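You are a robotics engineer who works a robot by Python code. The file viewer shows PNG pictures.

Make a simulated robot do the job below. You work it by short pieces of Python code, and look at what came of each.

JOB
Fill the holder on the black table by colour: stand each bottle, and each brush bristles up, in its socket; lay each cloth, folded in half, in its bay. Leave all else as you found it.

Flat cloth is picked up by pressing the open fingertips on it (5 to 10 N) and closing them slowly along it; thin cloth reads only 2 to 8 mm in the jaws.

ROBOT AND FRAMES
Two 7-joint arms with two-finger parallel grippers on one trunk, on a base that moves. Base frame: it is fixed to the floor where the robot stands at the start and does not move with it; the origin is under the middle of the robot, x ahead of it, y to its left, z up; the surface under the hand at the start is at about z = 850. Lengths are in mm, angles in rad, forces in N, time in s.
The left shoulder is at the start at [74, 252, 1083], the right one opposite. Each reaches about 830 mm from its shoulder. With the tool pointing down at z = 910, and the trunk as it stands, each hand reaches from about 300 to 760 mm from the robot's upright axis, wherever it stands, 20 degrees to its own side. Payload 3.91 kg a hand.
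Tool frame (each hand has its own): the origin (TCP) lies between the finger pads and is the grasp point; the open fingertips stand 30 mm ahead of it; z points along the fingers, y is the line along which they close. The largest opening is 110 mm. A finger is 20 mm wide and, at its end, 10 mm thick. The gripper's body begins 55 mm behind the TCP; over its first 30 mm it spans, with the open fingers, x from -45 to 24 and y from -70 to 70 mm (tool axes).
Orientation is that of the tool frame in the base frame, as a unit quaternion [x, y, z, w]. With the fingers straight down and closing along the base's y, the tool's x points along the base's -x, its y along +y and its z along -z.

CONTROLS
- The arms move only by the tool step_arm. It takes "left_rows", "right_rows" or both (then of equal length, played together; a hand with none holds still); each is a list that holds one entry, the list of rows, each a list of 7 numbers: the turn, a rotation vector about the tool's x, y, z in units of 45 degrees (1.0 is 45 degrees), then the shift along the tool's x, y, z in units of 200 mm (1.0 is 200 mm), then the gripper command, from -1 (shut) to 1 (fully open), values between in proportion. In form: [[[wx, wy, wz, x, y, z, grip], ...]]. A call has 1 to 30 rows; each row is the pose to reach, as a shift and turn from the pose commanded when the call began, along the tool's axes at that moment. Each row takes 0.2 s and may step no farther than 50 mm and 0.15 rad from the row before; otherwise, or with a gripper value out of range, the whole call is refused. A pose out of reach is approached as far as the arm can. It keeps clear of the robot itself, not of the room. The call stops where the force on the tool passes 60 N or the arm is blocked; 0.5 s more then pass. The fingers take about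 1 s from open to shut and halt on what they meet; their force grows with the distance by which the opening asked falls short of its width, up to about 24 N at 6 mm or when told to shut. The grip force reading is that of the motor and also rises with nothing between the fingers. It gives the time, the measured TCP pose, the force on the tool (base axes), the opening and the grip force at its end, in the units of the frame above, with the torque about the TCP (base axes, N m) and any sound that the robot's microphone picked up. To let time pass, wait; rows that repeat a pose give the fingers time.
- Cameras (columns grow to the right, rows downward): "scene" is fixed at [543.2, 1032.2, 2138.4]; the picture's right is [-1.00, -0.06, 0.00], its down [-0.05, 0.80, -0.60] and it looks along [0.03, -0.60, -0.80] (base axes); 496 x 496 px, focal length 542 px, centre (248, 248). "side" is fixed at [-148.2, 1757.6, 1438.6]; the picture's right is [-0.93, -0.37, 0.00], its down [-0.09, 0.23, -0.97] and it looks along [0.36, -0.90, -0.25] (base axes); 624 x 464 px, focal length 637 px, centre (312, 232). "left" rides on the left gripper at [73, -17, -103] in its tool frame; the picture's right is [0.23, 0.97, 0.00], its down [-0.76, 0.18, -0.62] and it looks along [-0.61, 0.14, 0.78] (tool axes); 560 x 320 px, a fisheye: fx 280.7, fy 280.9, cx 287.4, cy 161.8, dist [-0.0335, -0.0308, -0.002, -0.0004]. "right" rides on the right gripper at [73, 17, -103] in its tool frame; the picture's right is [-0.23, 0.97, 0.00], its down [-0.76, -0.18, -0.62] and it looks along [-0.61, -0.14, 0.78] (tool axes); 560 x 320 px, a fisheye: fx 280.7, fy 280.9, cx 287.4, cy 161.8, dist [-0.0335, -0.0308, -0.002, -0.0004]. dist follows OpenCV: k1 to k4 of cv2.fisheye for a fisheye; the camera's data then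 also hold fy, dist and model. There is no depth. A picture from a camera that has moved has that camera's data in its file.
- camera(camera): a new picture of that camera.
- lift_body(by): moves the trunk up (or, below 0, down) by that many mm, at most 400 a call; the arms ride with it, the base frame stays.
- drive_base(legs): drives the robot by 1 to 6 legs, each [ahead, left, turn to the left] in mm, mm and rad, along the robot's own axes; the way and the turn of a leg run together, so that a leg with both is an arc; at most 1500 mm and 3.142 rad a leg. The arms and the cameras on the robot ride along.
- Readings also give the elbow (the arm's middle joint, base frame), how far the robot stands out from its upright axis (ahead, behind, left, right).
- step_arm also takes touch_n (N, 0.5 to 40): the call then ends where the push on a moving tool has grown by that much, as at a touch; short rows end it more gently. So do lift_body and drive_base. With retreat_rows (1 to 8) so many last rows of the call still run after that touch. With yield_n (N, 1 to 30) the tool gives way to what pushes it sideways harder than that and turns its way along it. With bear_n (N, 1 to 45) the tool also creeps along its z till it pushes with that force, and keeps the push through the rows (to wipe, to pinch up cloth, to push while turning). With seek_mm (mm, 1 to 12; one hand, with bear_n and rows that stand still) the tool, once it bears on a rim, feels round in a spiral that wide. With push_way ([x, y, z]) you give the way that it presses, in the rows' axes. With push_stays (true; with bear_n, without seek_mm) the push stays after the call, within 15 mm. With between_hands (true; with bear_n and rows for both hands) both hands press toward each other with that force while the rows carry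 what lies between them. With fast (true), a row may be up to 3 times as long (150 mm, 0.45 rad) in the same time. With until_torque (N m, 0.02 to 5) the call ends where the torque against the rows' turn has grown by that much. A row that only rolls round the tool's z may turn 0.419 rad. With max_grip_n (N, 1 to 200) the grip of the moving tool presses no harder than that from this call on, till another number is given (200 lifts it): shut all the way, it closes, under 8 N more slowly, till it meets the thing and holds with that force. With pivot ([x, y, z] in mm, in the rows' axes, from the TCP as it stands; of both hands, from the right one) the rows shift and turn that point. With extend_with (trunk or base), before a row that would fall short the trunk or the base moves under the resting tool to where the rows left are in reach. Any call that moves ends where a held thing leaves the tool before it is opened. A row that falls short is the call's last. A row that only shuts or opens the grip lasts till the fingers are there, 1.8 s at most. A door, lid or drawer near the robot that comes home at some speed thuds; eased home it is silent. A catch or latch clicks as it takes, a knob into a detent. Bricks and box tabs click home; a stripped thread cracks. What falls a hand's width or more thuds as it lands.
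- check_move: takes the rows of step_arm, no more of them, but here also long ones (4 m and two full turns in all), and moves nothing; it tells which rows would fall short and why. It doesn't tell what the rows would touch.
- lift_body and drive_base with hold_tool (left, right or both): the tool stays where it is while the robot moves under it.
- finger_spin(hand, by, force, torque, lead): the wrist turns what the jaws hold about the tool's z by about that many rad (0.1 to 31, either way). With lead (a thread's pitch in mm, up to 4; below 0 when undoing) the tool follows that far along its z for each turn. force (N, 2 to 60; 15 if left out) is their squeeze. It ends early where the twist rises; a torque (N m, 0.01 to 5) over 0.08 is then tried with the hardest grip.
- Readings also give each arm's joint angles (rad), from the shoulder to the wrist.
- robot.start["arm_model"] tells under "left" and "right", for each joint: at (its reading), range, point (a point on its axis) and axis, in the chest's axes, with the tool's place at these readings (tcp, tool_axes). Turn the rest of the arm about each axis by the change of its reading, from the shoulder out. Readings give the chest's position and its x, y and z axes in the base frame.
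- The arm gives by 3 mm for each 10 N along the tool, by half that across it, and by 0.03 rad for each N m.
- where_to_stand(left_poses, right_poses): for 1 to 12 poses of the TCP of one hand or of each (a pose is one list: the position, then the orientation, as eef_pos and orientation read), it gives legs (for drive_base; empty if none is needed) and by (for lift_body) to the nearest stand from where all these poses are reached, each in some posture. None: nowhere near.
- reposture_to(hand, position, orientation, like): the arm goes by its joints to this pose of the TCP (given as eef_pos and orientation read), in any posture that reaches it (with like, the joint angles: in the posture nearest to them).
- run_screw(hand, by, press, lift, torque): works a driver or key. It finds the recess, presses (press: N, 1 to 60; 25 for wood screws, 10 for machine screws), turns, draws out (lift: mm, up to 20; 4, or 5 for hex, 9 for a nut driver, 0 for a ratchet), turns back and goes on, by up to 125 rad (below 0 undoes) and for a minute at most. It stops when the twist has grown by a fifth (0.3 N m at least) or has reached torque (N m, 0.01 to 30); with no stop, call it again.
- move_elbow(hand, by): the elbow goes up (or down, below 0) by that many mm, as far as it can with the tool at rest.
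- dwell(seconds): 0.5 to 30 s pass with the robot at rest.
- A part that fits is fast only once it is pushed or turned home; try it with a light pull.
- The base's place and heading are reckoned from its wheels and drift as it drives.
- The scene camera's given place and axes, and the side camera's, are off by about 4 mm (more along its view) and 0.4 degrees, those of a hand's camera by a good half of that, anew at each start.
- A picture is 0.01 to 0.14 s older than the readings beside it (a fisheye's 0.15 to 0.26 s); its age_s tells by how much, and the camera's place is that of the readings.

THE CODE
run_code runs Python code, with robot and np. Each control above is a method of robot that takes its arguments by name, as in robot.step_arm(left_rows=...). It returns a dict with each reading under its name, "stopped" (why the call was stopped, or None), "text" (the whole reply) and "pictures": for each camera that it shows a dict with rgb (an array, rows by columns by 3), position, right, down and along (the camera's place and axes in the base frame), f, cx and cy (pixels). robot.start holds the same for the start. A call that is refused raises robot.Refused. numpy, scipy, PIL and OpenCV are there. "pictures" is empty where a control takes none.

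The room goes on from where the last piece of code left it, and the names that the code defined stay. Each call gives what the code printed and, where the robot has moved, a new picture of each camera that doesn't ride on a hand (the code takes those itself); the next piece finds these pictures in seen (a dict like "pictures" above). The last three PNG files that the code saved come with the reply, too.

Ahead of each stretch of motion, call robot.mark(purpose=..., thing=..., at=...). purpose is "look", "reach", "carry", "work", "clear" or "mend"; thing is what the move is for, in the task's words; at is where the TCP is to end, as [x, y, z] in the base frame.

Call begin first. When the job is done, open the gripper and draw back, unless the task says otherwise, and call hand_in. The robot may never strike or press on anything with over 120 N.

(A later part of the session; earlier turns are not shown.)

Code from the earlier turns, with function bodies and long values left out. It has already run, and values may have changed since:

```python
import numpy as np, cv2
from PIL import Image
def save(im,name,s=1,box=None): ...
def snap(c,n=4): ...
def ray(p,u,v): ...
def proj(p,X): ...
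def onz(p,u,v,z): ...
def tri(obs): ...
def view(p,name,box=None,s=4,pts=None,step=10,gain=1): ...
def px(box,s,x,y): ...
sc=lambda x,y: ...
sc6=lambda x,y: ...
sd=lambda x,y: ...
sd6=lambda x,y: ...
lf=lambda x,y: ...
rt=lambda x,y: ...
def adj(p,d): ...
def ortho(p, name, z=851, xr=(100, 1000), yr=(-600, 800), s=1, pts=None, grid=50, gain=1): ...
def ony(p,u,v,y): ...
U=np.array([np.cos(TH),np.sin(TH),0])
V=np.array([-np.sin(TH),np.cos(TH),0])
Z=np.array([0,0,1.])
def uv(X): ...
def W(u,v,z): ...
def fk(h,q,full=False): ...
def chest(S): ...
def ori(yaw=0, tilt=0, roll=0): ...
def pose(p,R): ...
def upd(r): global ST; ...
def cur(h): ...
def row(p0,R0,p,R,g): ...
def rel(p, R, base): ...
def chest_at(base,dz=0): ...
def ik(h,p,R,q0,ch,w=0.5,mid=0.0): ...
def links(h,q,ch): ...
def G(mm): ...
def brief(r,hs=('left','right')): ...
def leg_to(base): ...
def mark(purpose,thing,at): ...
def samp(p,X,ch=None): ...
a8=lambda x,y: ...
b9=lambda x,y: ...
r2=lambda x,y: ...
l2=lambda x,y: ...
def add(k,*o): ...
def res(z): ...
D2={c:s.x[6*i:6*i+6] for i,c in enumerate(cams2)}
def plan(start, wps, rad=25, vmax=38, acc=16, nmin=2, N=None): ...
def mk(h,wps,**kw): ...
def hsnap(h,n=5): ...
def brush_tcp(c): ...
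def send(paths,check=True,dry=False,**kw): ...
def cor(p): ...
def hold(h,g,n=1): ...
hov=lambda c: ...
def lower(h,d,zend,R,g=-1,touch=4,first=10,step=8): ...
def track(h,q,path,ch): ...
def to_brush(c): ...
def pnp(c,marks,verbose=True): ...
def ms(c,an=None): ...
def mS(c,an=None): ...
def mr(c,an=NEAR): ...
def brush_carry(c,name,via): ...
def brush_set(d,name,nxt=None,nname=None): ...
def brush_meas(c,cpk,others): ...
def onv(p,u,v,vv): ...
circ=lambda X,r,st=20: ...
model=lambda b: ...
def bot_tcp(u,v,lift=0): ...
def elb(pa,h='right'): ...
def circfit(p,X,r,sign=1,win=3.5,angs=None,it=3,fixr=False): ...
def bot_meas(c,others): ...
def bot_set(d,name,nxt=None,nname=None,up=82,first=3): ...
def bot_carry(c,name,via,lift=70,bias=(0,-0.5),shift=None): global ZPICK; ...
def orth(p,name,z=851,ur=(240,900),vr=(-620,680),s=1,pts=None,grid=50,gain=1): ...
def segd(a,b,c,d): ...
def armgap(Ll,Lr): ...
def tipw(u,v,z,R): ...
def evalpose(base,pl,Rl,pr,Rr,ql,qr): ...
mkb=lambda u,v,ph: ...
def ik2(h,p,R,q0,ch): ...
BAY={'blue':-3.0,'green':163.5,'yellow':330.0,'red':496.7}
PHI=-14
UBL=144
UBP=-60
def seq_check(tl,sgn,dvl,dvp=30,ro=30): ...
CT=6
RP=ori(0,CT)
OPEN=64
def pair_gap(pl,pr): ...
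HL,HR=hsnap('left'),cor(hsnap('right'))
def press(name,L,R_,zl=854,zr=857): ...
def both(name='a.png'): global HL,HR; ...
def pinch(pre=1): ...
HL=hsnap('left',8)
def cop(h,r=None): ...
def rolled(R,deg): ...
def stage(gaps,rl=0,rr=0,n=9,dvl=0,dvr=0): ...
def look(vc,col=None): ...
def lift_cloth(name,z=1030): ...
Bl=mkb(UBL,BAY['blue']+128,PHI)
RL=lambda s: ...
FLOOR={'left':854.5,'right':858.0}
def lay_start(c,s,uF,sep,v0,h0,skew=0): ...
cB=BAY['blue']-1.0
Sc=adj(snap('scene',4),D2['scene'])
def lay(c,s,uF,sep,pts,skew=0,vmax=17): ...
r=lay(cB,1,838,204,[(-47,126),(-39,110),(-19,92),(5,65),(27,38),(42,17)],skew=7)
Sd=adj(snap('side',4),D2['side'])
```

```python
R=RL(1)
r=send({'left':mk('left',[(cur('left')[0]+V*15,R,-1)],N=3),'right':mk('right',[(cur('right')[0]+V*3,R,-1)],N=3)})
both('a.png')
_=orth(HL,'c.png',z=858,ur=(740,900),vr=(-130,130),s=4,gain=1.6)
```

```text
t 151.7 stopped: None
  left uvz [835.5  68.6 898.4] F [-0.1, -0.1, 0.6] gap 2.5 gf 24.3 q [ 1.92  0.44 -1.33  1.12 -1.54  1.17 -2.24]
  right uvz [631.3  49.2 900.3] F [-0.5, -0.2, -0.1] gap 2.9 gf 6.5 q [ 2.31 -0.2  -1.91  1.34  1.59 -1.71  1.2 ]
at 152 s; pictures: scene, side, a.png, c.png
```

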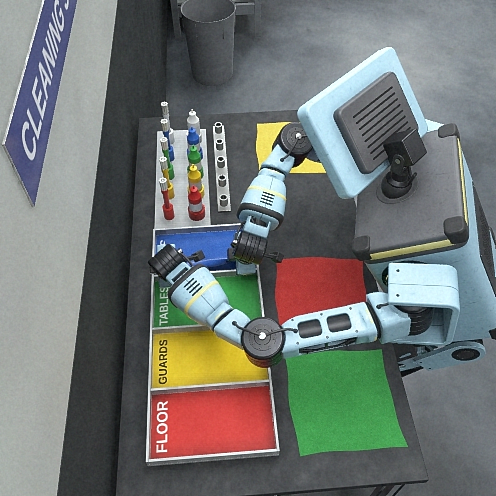

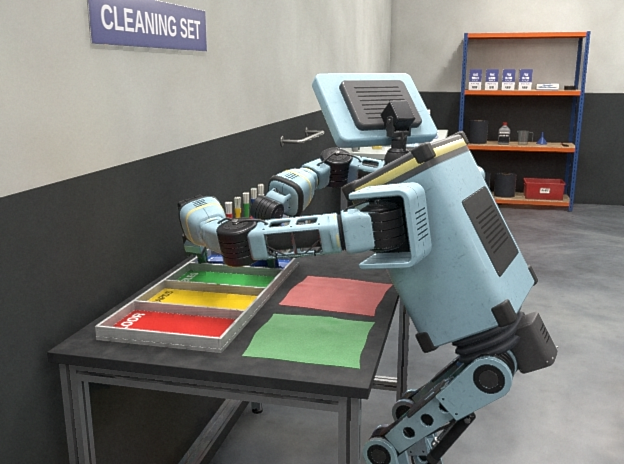

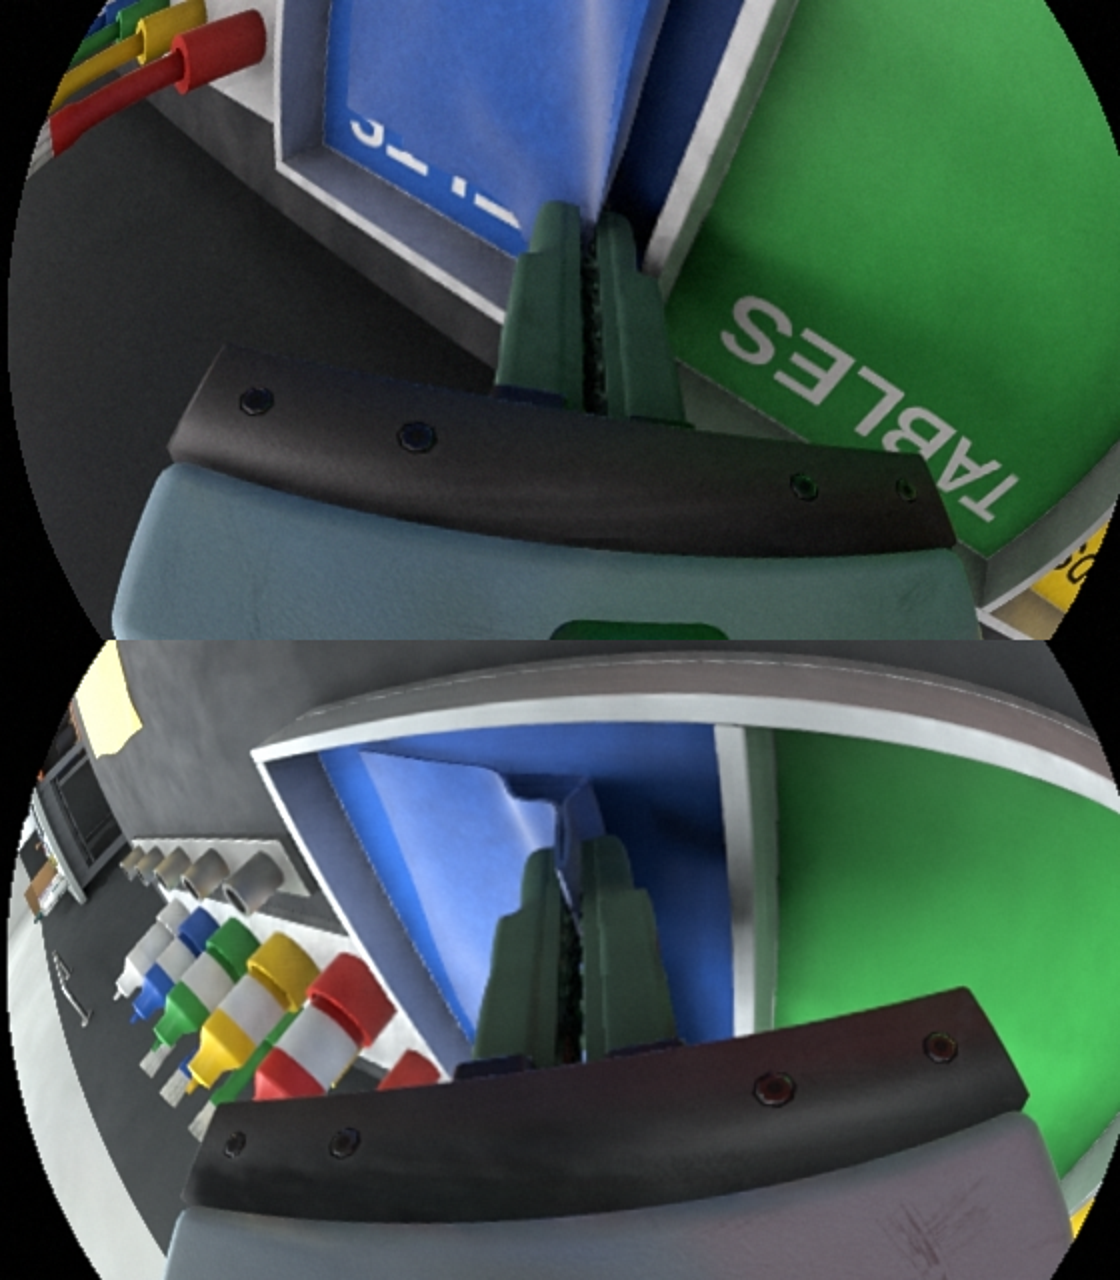

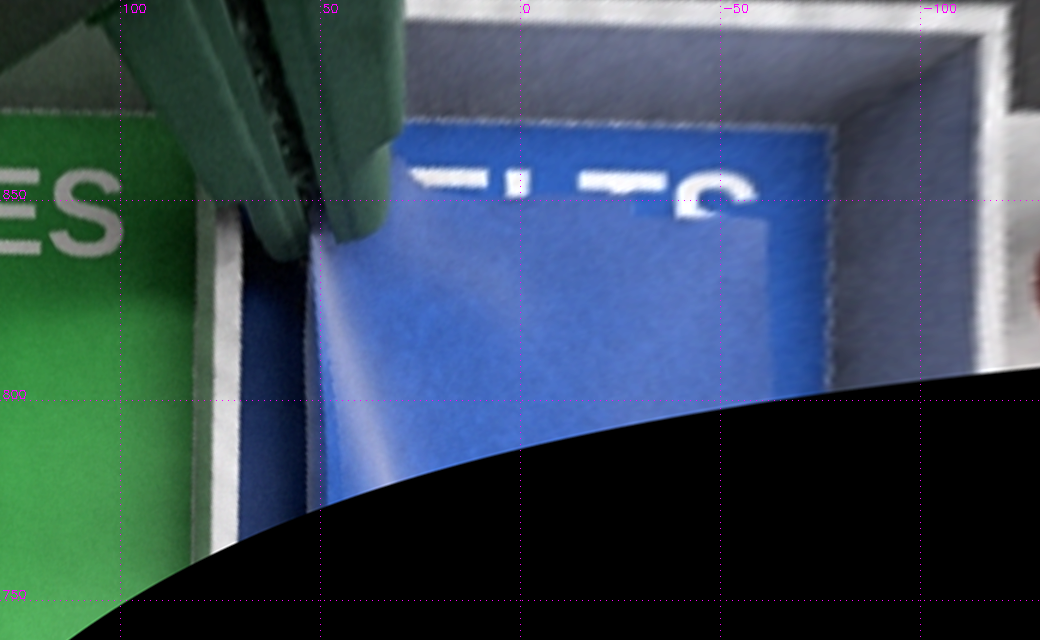

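```python
RPH={'left':rolled(RP,0.55),'right':rolled(RP,-0.3)}
def release(name,s,Bnext=None,vnext=None,back=(6,3)):
    R=RL(s); P={}
    mark('clear',name,cur('right')[0]-R[:,2]*60)
    for h,b in zip(('left','right'),back):
        p_=cur(h)[0]-V*s*b+Z*b*1.1; P[h]=[(p_,R,-1),(p_,R,G(18))]
    send(P,check=False)
    P={}
    for h,u in(('left',516),('right',311)):
        p_=cur(h)[0]; pe,Re=rel(tipw(u,vnext,950,RPH[h]),RPH[h],Bnext)
        P[h]=[(p_-R[:,2]*38,R,G(20),15),(p_-R[:,2]*45+Z*35-U*15,R,G(24),25),(pe,Re,G(OPEN))]
    pl=mk('left',P['left'],vmax=34,acc=9); pr=mk('right',P['right'],N=len(pl),vmax=34,acc=9)
    pair_gap(pl,pr)
    return send({'left':pl,'right':pr})
OPEN=70
Bp=mkb(UBP,-438+30,PHI)
r=release('blue cloth',1,Bp,-438)
both('a.png')
_=orth(HL,'b.png',z=858,ur=(660,900),vr=(-130,130),s=4,gain=1.6)
_=orth(HR,'c.png',z=861,ur=(560,800),vr=(-130,130),s=4)
```

```text
t 152.7 stopped: None
  left uvz [834.8  62.6 905.1] F [0.0, 0.0, 0.1] gap 18.5 gf 0.0 q [ 1.94  0.42 -1.33  1.12 -1.54  1.18 -2.23]
  right uvz [630.8  46.3 903.6] F [-0.7, 0.1, -0.2] gap 17.8 gf 0.0 q [ 2.32 -0.19 -1.91  1.35  1.59 -1.72  1.21]
gap 161 elbow z 1050 1154 end [ 2.21  0.43 -1.5   1.55 -1.58  1.68 -1.78] [ 2.37  0.08 -1.57  1.92  1.73 -1.51  1.59]
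t 155.5 stopped: None
  left uvz [715.   93.9 979.4] F [0.0, -0.1, 0.2] gap 68.7 gf 0.1 q [ 2.21  0.43 -1.5   1.54 -1.58  1.68 -1.78]
  right uvz [510.3  94.  980.4] F [0.2, -0.5, -0.1] gap 68.9 gf 0.0 q [ 2.4   0.09 -1.6   1.92  1.75 -1.48  1.58]
at 156 s; pictures: scene, side, a.png, b.png, c.png
```

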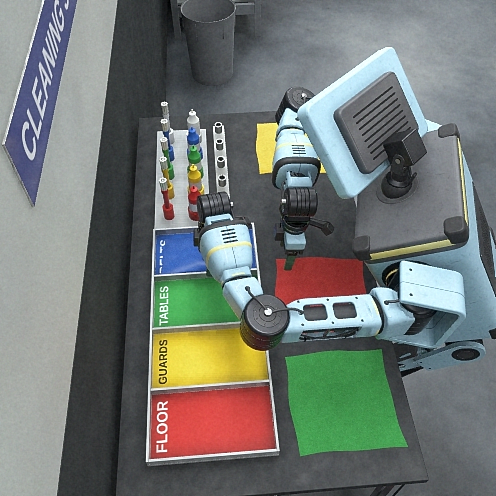

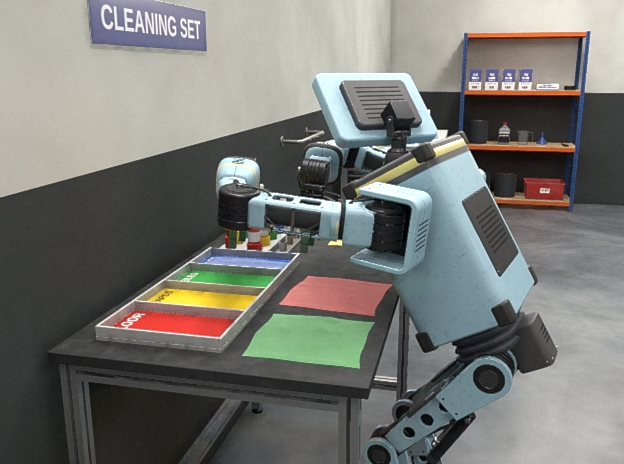

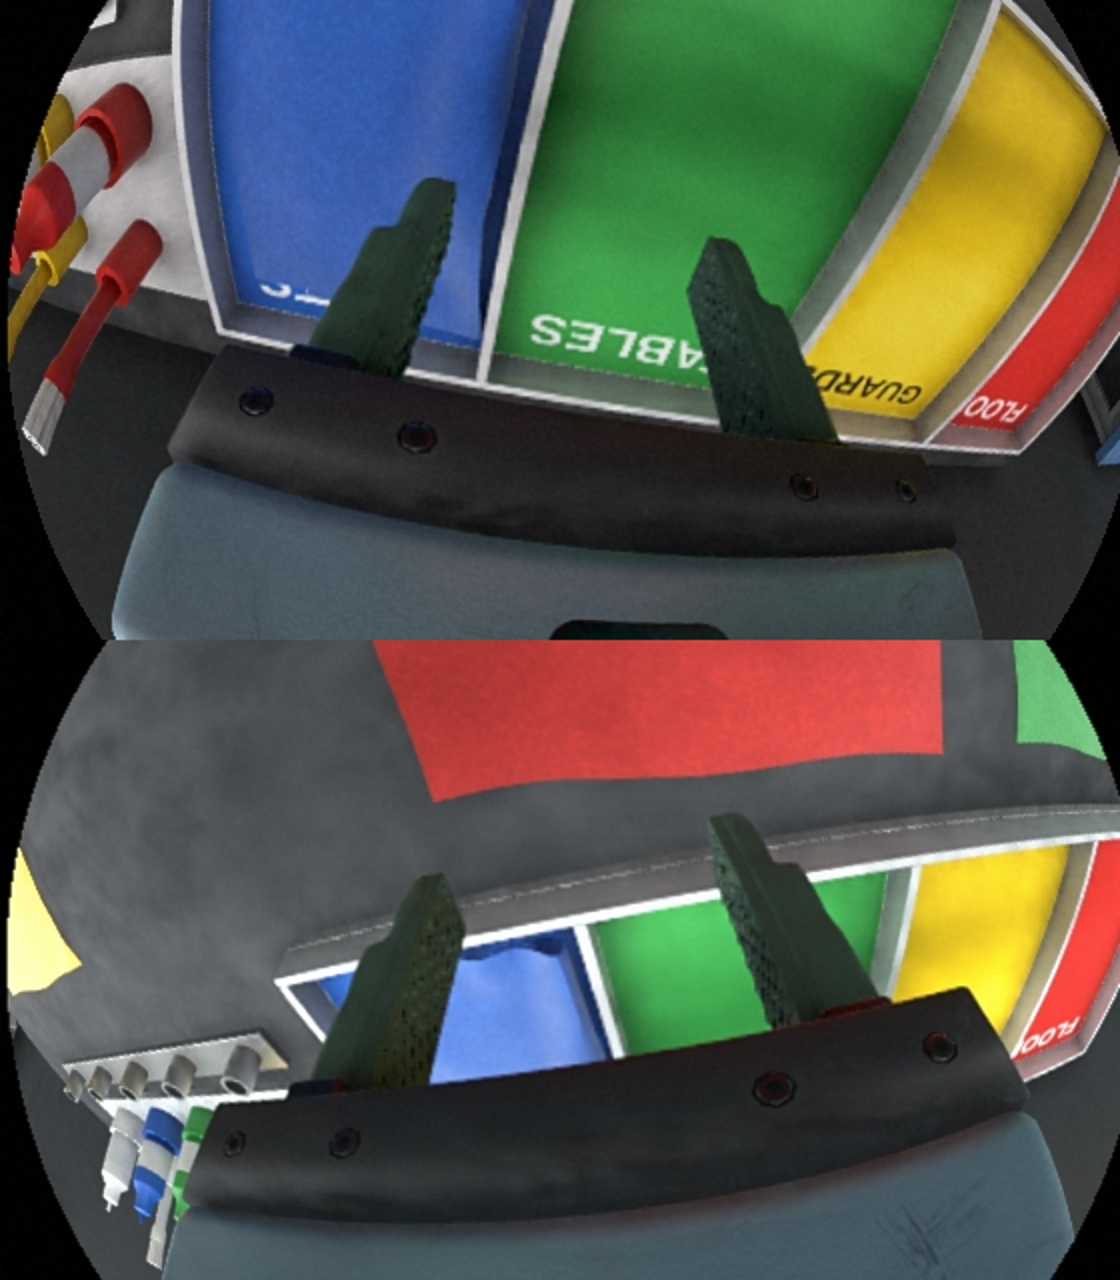

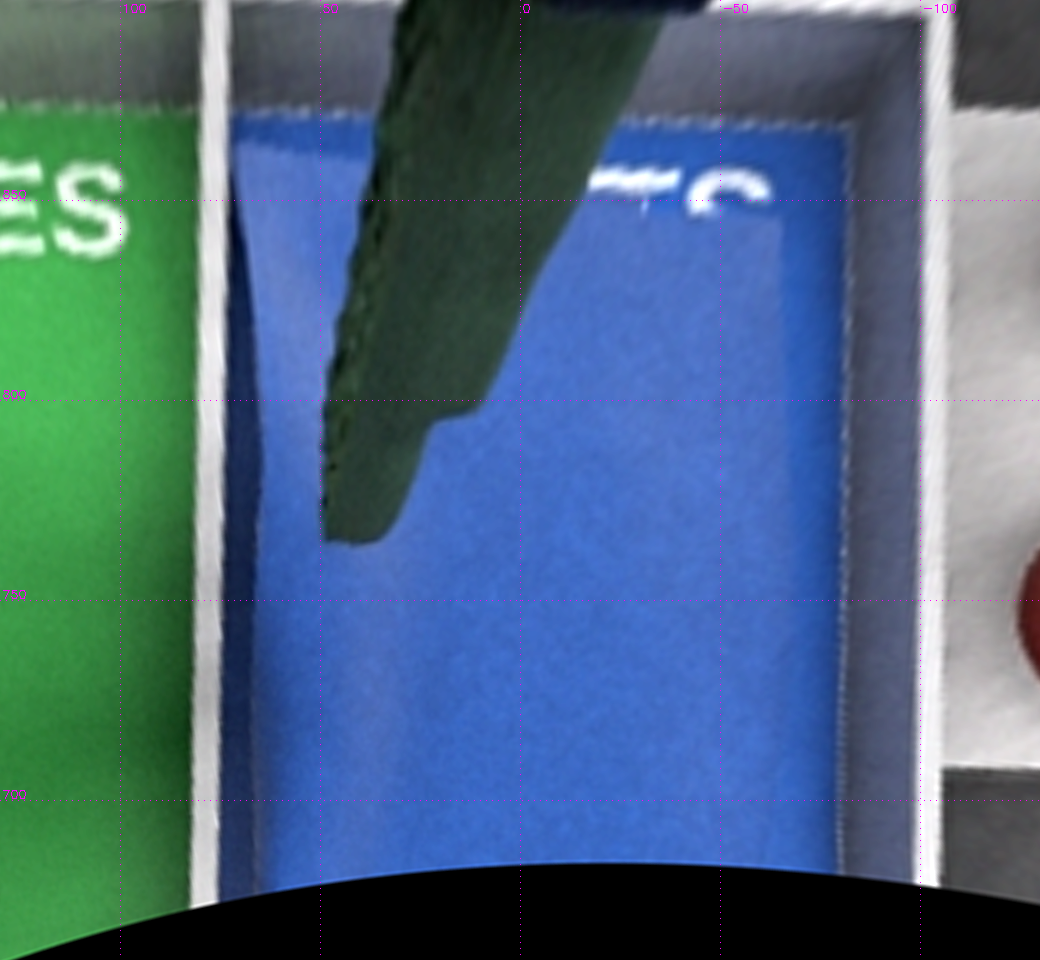

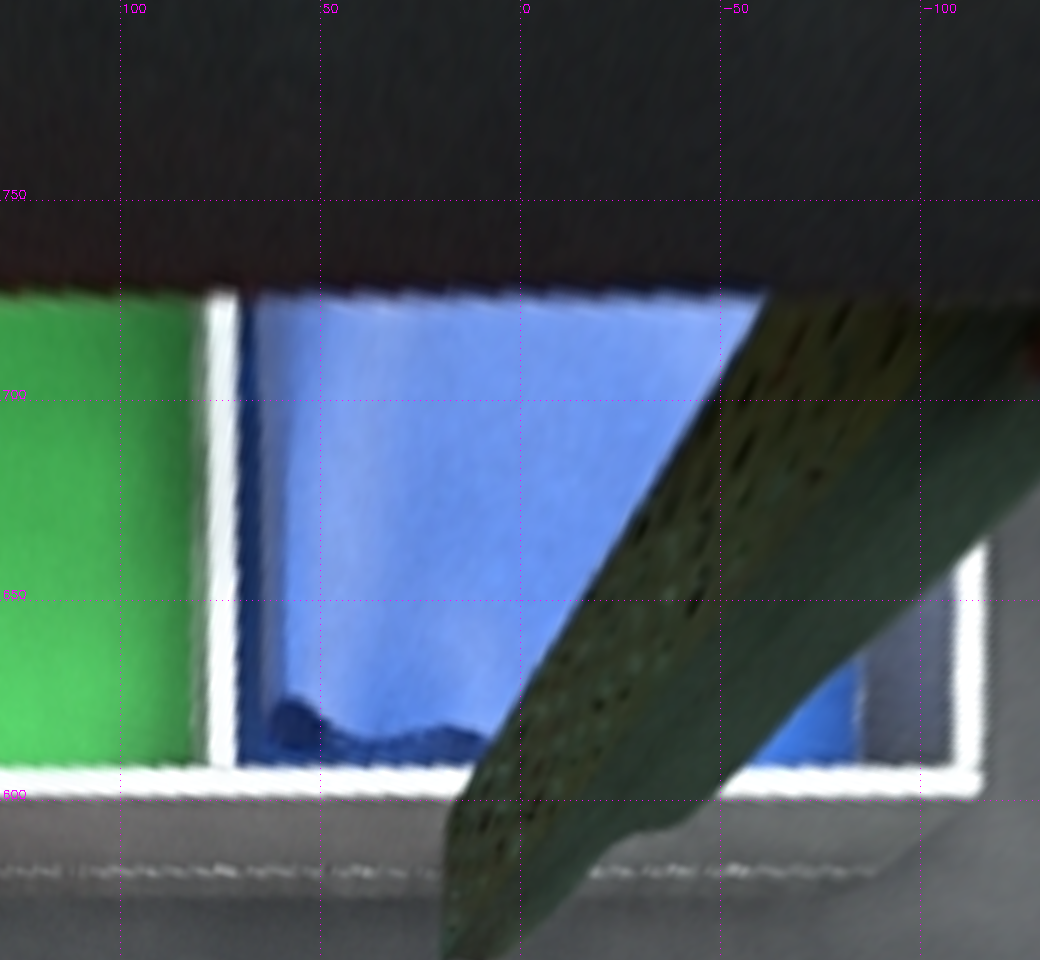

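```python
mark('reach','yellow cloth',tipw(311,-434,851,RP))
r=upd(robot.drive_base(legs=[leg_to(Bp)])); brief(r); print(r['robot x, y, heading'],Bp)
def cmask(a,col):
    h=cv2.cvtColor(a,cv2.COLOR_RGB2HSV).astype(int); H,S_,V_=h[...,0],h[...,1],h[...,2]
    m={'yellow':(H>18)&(H<38)&(S_>70)&(V_>90),'green':(H>50)&(H<80)&(S_>85)&(V_>75),'red':((H<10)|(H>170))&(S_>80)&(V_>60),'blue':(H>100)&(H<120)&(S_>80)}[col]
    return m
def edges(p,col,vc,z,us,ur):
    s=2; vr=(vc-165,vc+165); a=orth(p,None,z=z,ur=ur,vr=vr,s=s); m=cmask(a,col); out=[]
    for u in us:
        rw=m[int((ur[1]-u)*s)]; i=np.flatnonzero(rw[int(15*s):-int(15*s)])+int(15*s)
        if len(i): out.append((u,vr[1]-(i[0]-.5)/s,vr[1]-(i[-1]+.5)/s))
    for o in out: print('   u',o[0],'edges',round(o[1],1),round(o[2],1),'mid',round((o[1]+o[2])/2,1),'w',round(o[1]-o[2],1))
    return out
def survey(col,vc):
    global HL,HR
    HL,HR=hsnap('left'),cor(hsnap('right'))
    print('left'); edges(HL,col,vc,847,(520,505,490),(400,600))
    print('right'); edges(HR,col,vc,852,(300,315,330,360,385),(240,440))
    orth(HL,'a.png',z=847,ur=(440,590),vr=(vc-165,vc+165),s=4,gain=1.3); orth(HR,'t.png',z=852,ur=(255,405),vr=(vc-165,vc+165),s=4)
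    im=np.vstack([np.array(Image.open('a.png')),np.array(Image.open('t.png'))]); Image.fromarray(im).save('a.png')
    import os; os.remove('t.png')
survey('yellow',-438)
Sc=adj(snap('scene',10),D2['scene']); _=orth(Sc,'b.png',z=861,ur=(560,900),vr=(-130,130),s=3)
Sd=adj(snap('side',10),D2['side']); view(Sd,'c.png',(180,230,310,290),10)
```

```text
t 161.1 stopped: None
  left uvz [ 506.3 -442.7  979.4] F [0.0, 0.2, 0.3] gap 68.7 gf 0.2 q [ 2.21  0.43 -1.5   1.54 -1.58  1.68 -1.78]
  right uvz [ 301.6 -439.   980.2] F [0.0, -0.2, -0.2] gap 68.9 gf 0.0 q [ 2.4   0.08 -1.6   1.92  1.75 -1.48  1.58]
[-9.5, -409.3, -0.119] [  -3.14 -412.38   -0.11]
left
   u 520 edges -321.2 -568.2 mid -444.8 w 247.0
   u 505 edges -322.2 -568.2 mid -445.2 w 246.0
   u 490 edges -322.2 -567.8 mid -445.0 w 245.5
right
   u 300 edges -305.8 -556.8 mid -431.2 w 251.0
   u 315 edges -307.2 -557.8 mid -432.5 w 250.5
   u 330 edges -309.2 -559.2 mid -434.2 w 250.0
   u 360 edges -310.2 -563.8 mid -437.0 w 253.5
   u 385 edges -311.2 -568.2 mid -439.8 w 257.0
at 161 s; pictures: scene, side, a.png, b.png, c.png
```

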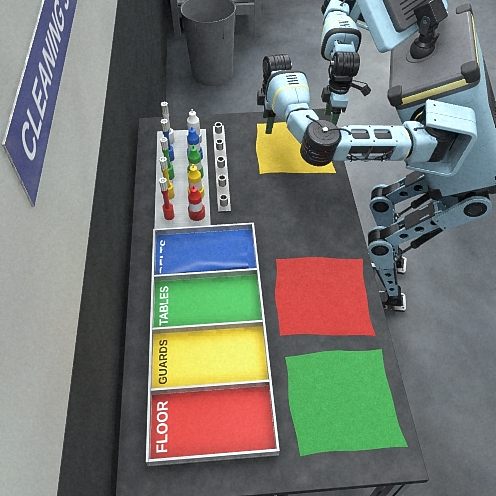

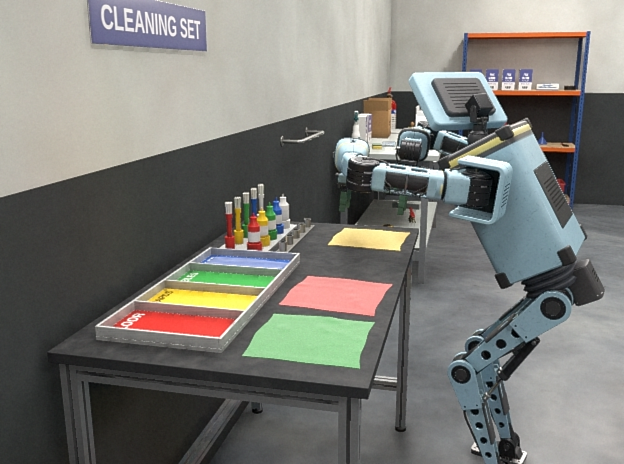

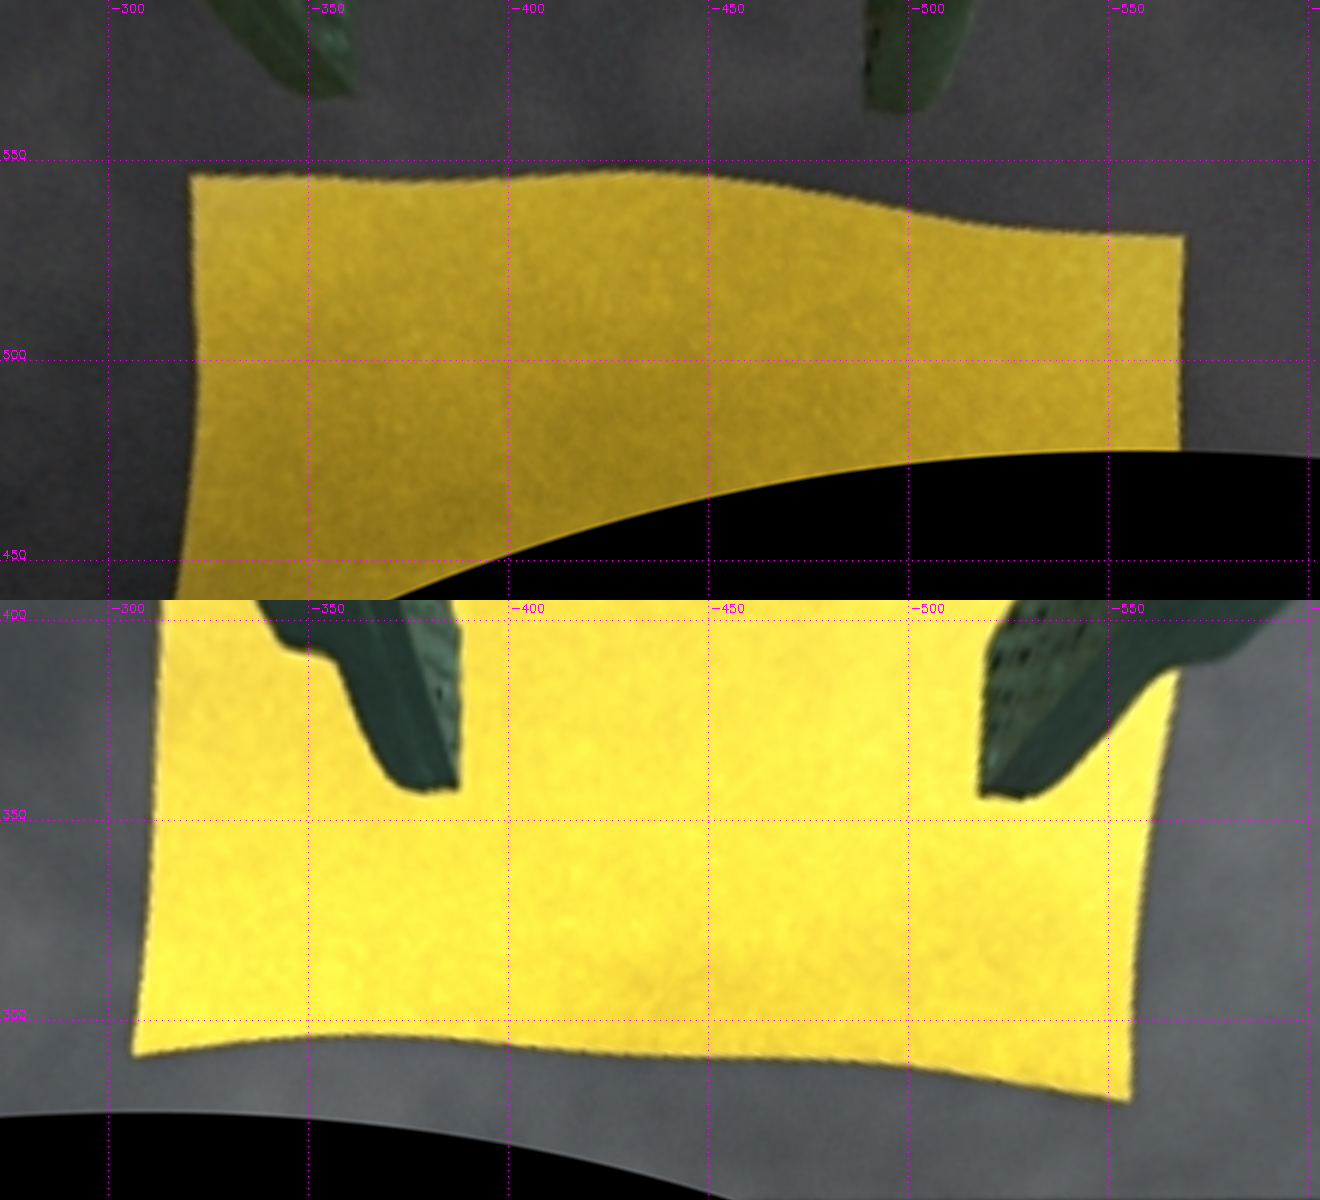

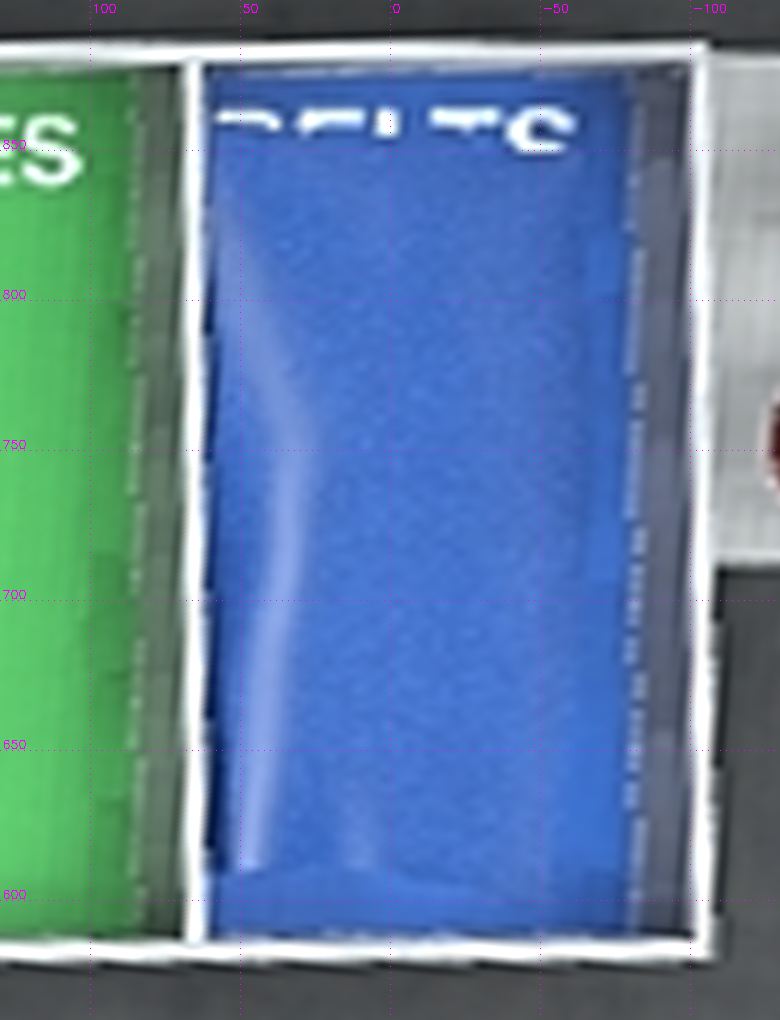

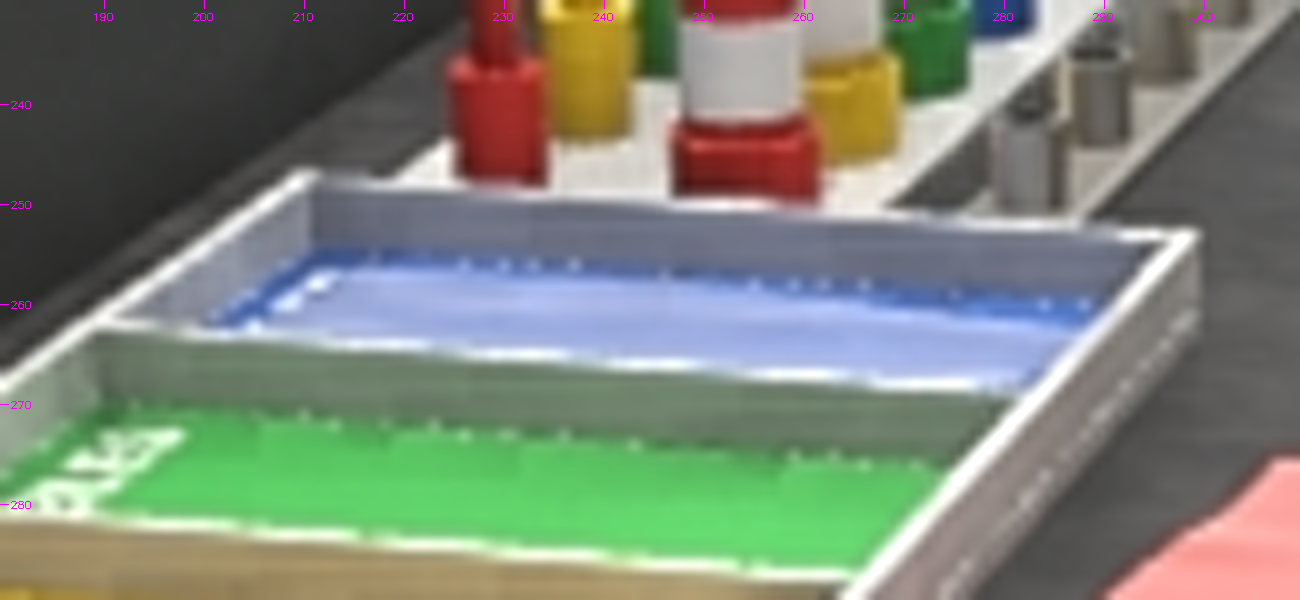

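```python
OPEN=44
def press(name,L,R_,zl=852,zr=854):
    global YAW,SEP
    YAW=np.degrees(np.arctan2(L[1]-R_[1],L[0]-R_[0])); SEP=np.hypot(L[1]-R_[1],L[0]-R_[0])
    Rl=rolled(ori(YAW,CT),0.55); Rr=rolled(ori(YAW,CT),-0.3)
    tl=tipw(*L,zl,Rl); tr=tipw(*R_,zr,Rr)
    mark('reach',name,tr)
    pl=mk('left',[(tl+Z*40,Rl,G(OPEN)),(tl,Rl,G(OPEN))],vmax=30,acc=12); pr=mk('right',[(tr+Z*40,Rr,G(OPEN)),(tr,Rr,G(OPEN))],vmax=30,acc=12,N=len(pl))
    send({'left':pl,'right':pr})
    mark('work',name,tr-Z*4)
press('yellow cloth',(521,-445),(315,-432.5))
r=stage([44,44,44,44,44,38,32,26],n=8)
look(-440)
```

```text
t 162.5 stopped: None
  left uvz [ 518.  -445.   881.8] F [-0.3, 0.0, 0.3] gap 44.5 gf 0.0 q [ 2.05  0.43 -1.57  1.52 -1.71  1.53 -1.85]
  right uvz [ 312.2 -432.8  884.1] F [0.2, -0.1, 0.5] gap 44.5 gf 0.1 q [ 2.26  0.03 -1.77  1.89  1.56 -1.35  1.66]
t 165.2 stopped: stopped in row 8 (left hand): the held thing left the tool; the commanded pose is now the measured one
  left uvz [ 519.  -445.7  878.5] F [-0.7, 0.2, 1.6] gap 26.7 gf 0.0 q [ 2.05  0.42 -1.57  1.51 -1.72  1.53 -1.85]
  right uvz [ 312.8 -432.5  880.2] F [-0.2, 0.1, 2.1] gap 26.5 gf 0.1 q [ 2.26  0.03 -1.77  1.89  1.55 -1.35  1.66]
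  ! left_mean force: [-1.18, 0.79, 6.54]
  ! right_mean force: [0.01, -0.91, 6.51]
left F uvz [-0.67  0.29  1.6 ] cop [ -2.49 -22.37] tool y z 0.01
right F uvz [-0.18  0.13  2.1 ] cop [-26.32  -2.58] tool y z -0.0042
at 165 s; pictures: scene, side, c.png, a.png
```

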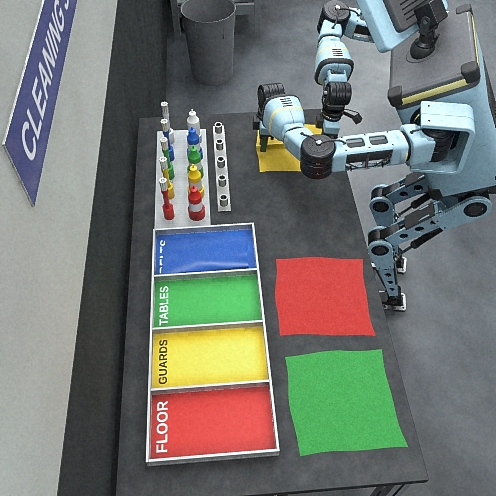

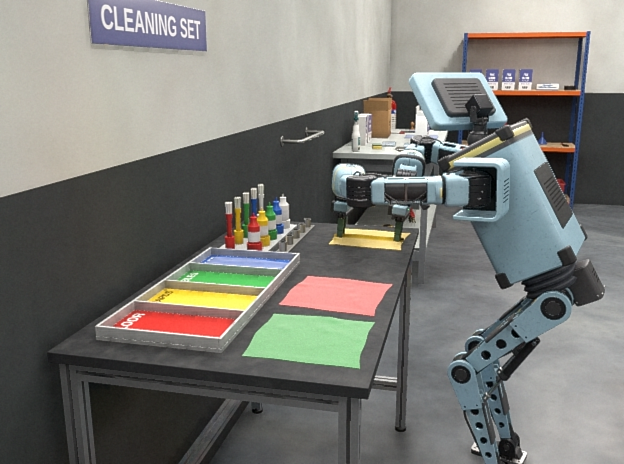

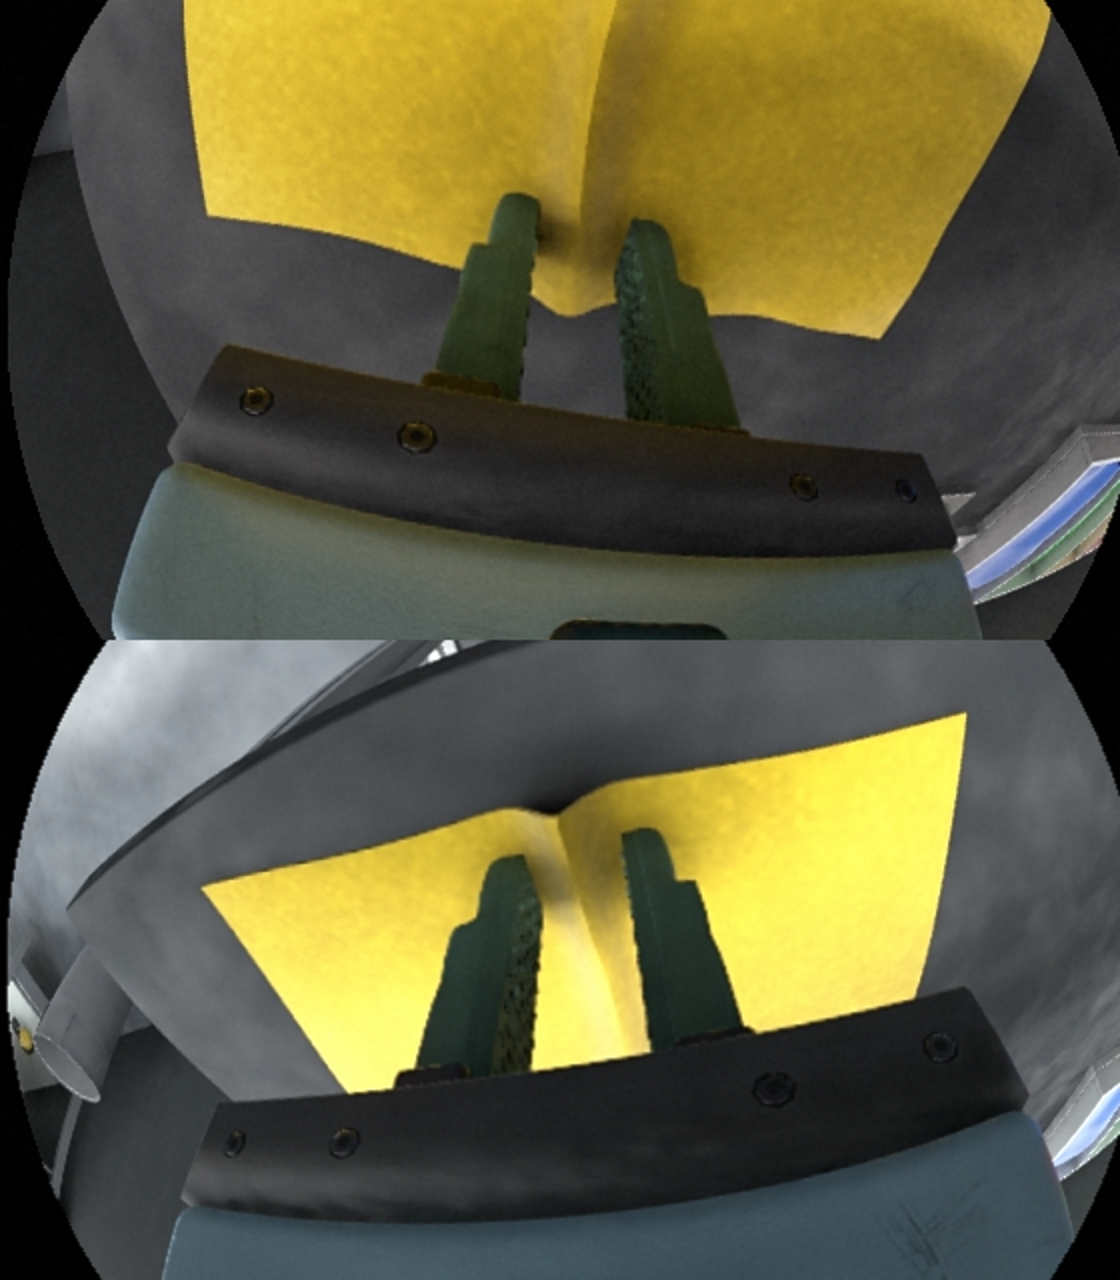

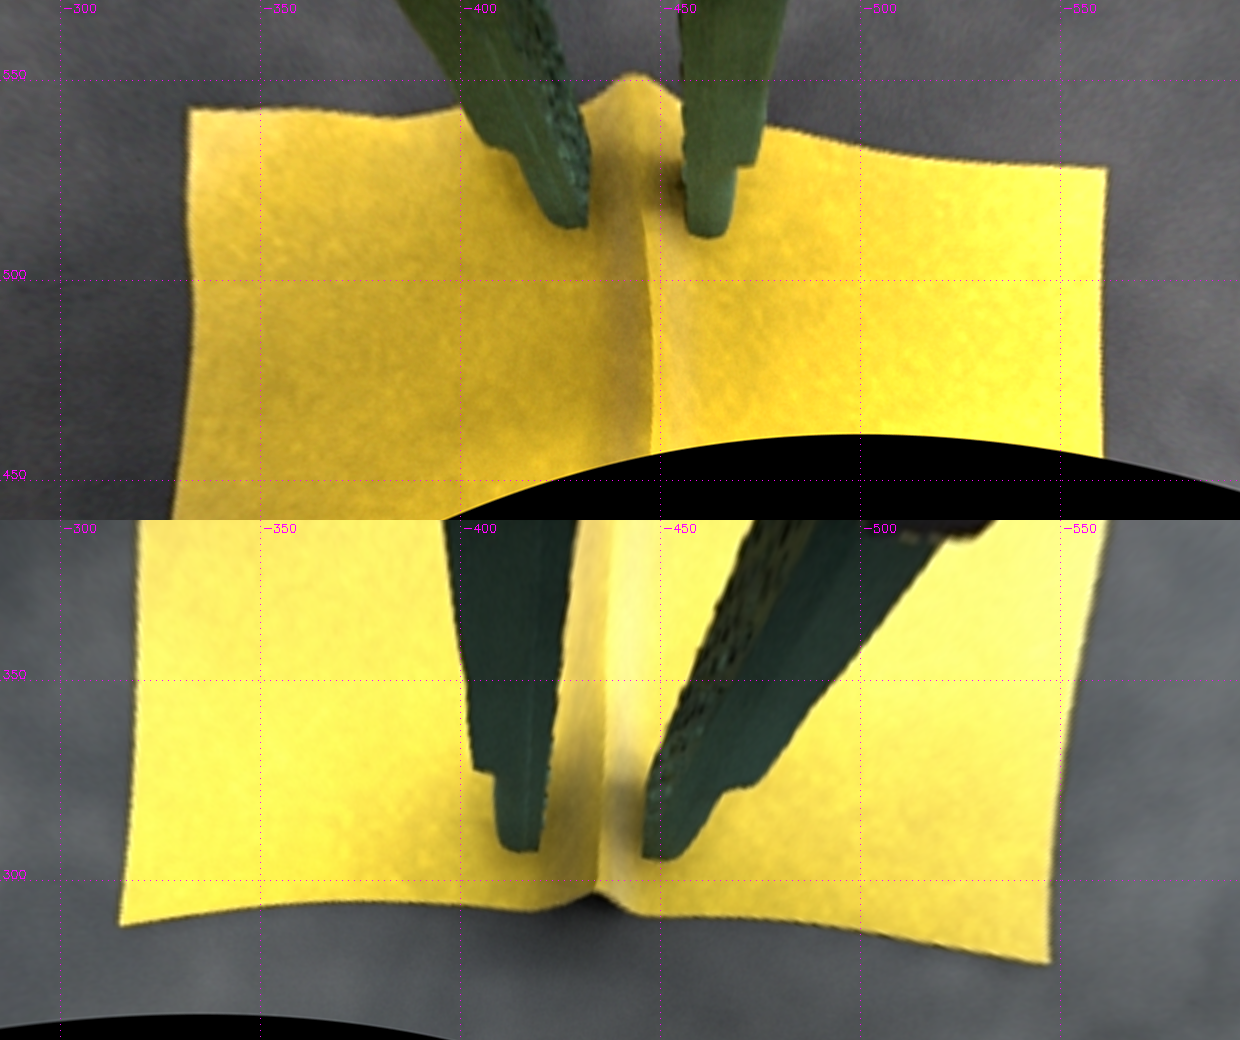

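```python
r=stage([26,26,20,14,0,0],n=7)
look(-440)
```

```text
t 171.7 stopped: None
  left uvz [ 518.7 -446.   878.4] F [-1.4, -1.1, 7.6] gap 3.6 gf 3.0 q [ 2.05  0.42 -1.57  1.51 -1.72  1.52 -1.85]
  right uvz [ 312.5 -432.7  879.9] F [-1.0, -0.8, 7.2] gap 2.3 gf 23.5 q [ 2.25  0.03 -1.77  1.89  1.54 -1.35  1.67]
  ! left_mean force: [-0.73, -0.29, 6.82]
  ! right_mean force: [-0.77, -1.01, 6.84]
left F uvz [-1.54 -0.9   7.6 ] cop [-0.81  1.84] tool y z 0.0079
right F uvz [-1.1  -0.65  7.2 ] cop [-6.61  2.88] tool y z -0.0002
at 172 s; pictures: scene, side, c.png, a.png
```

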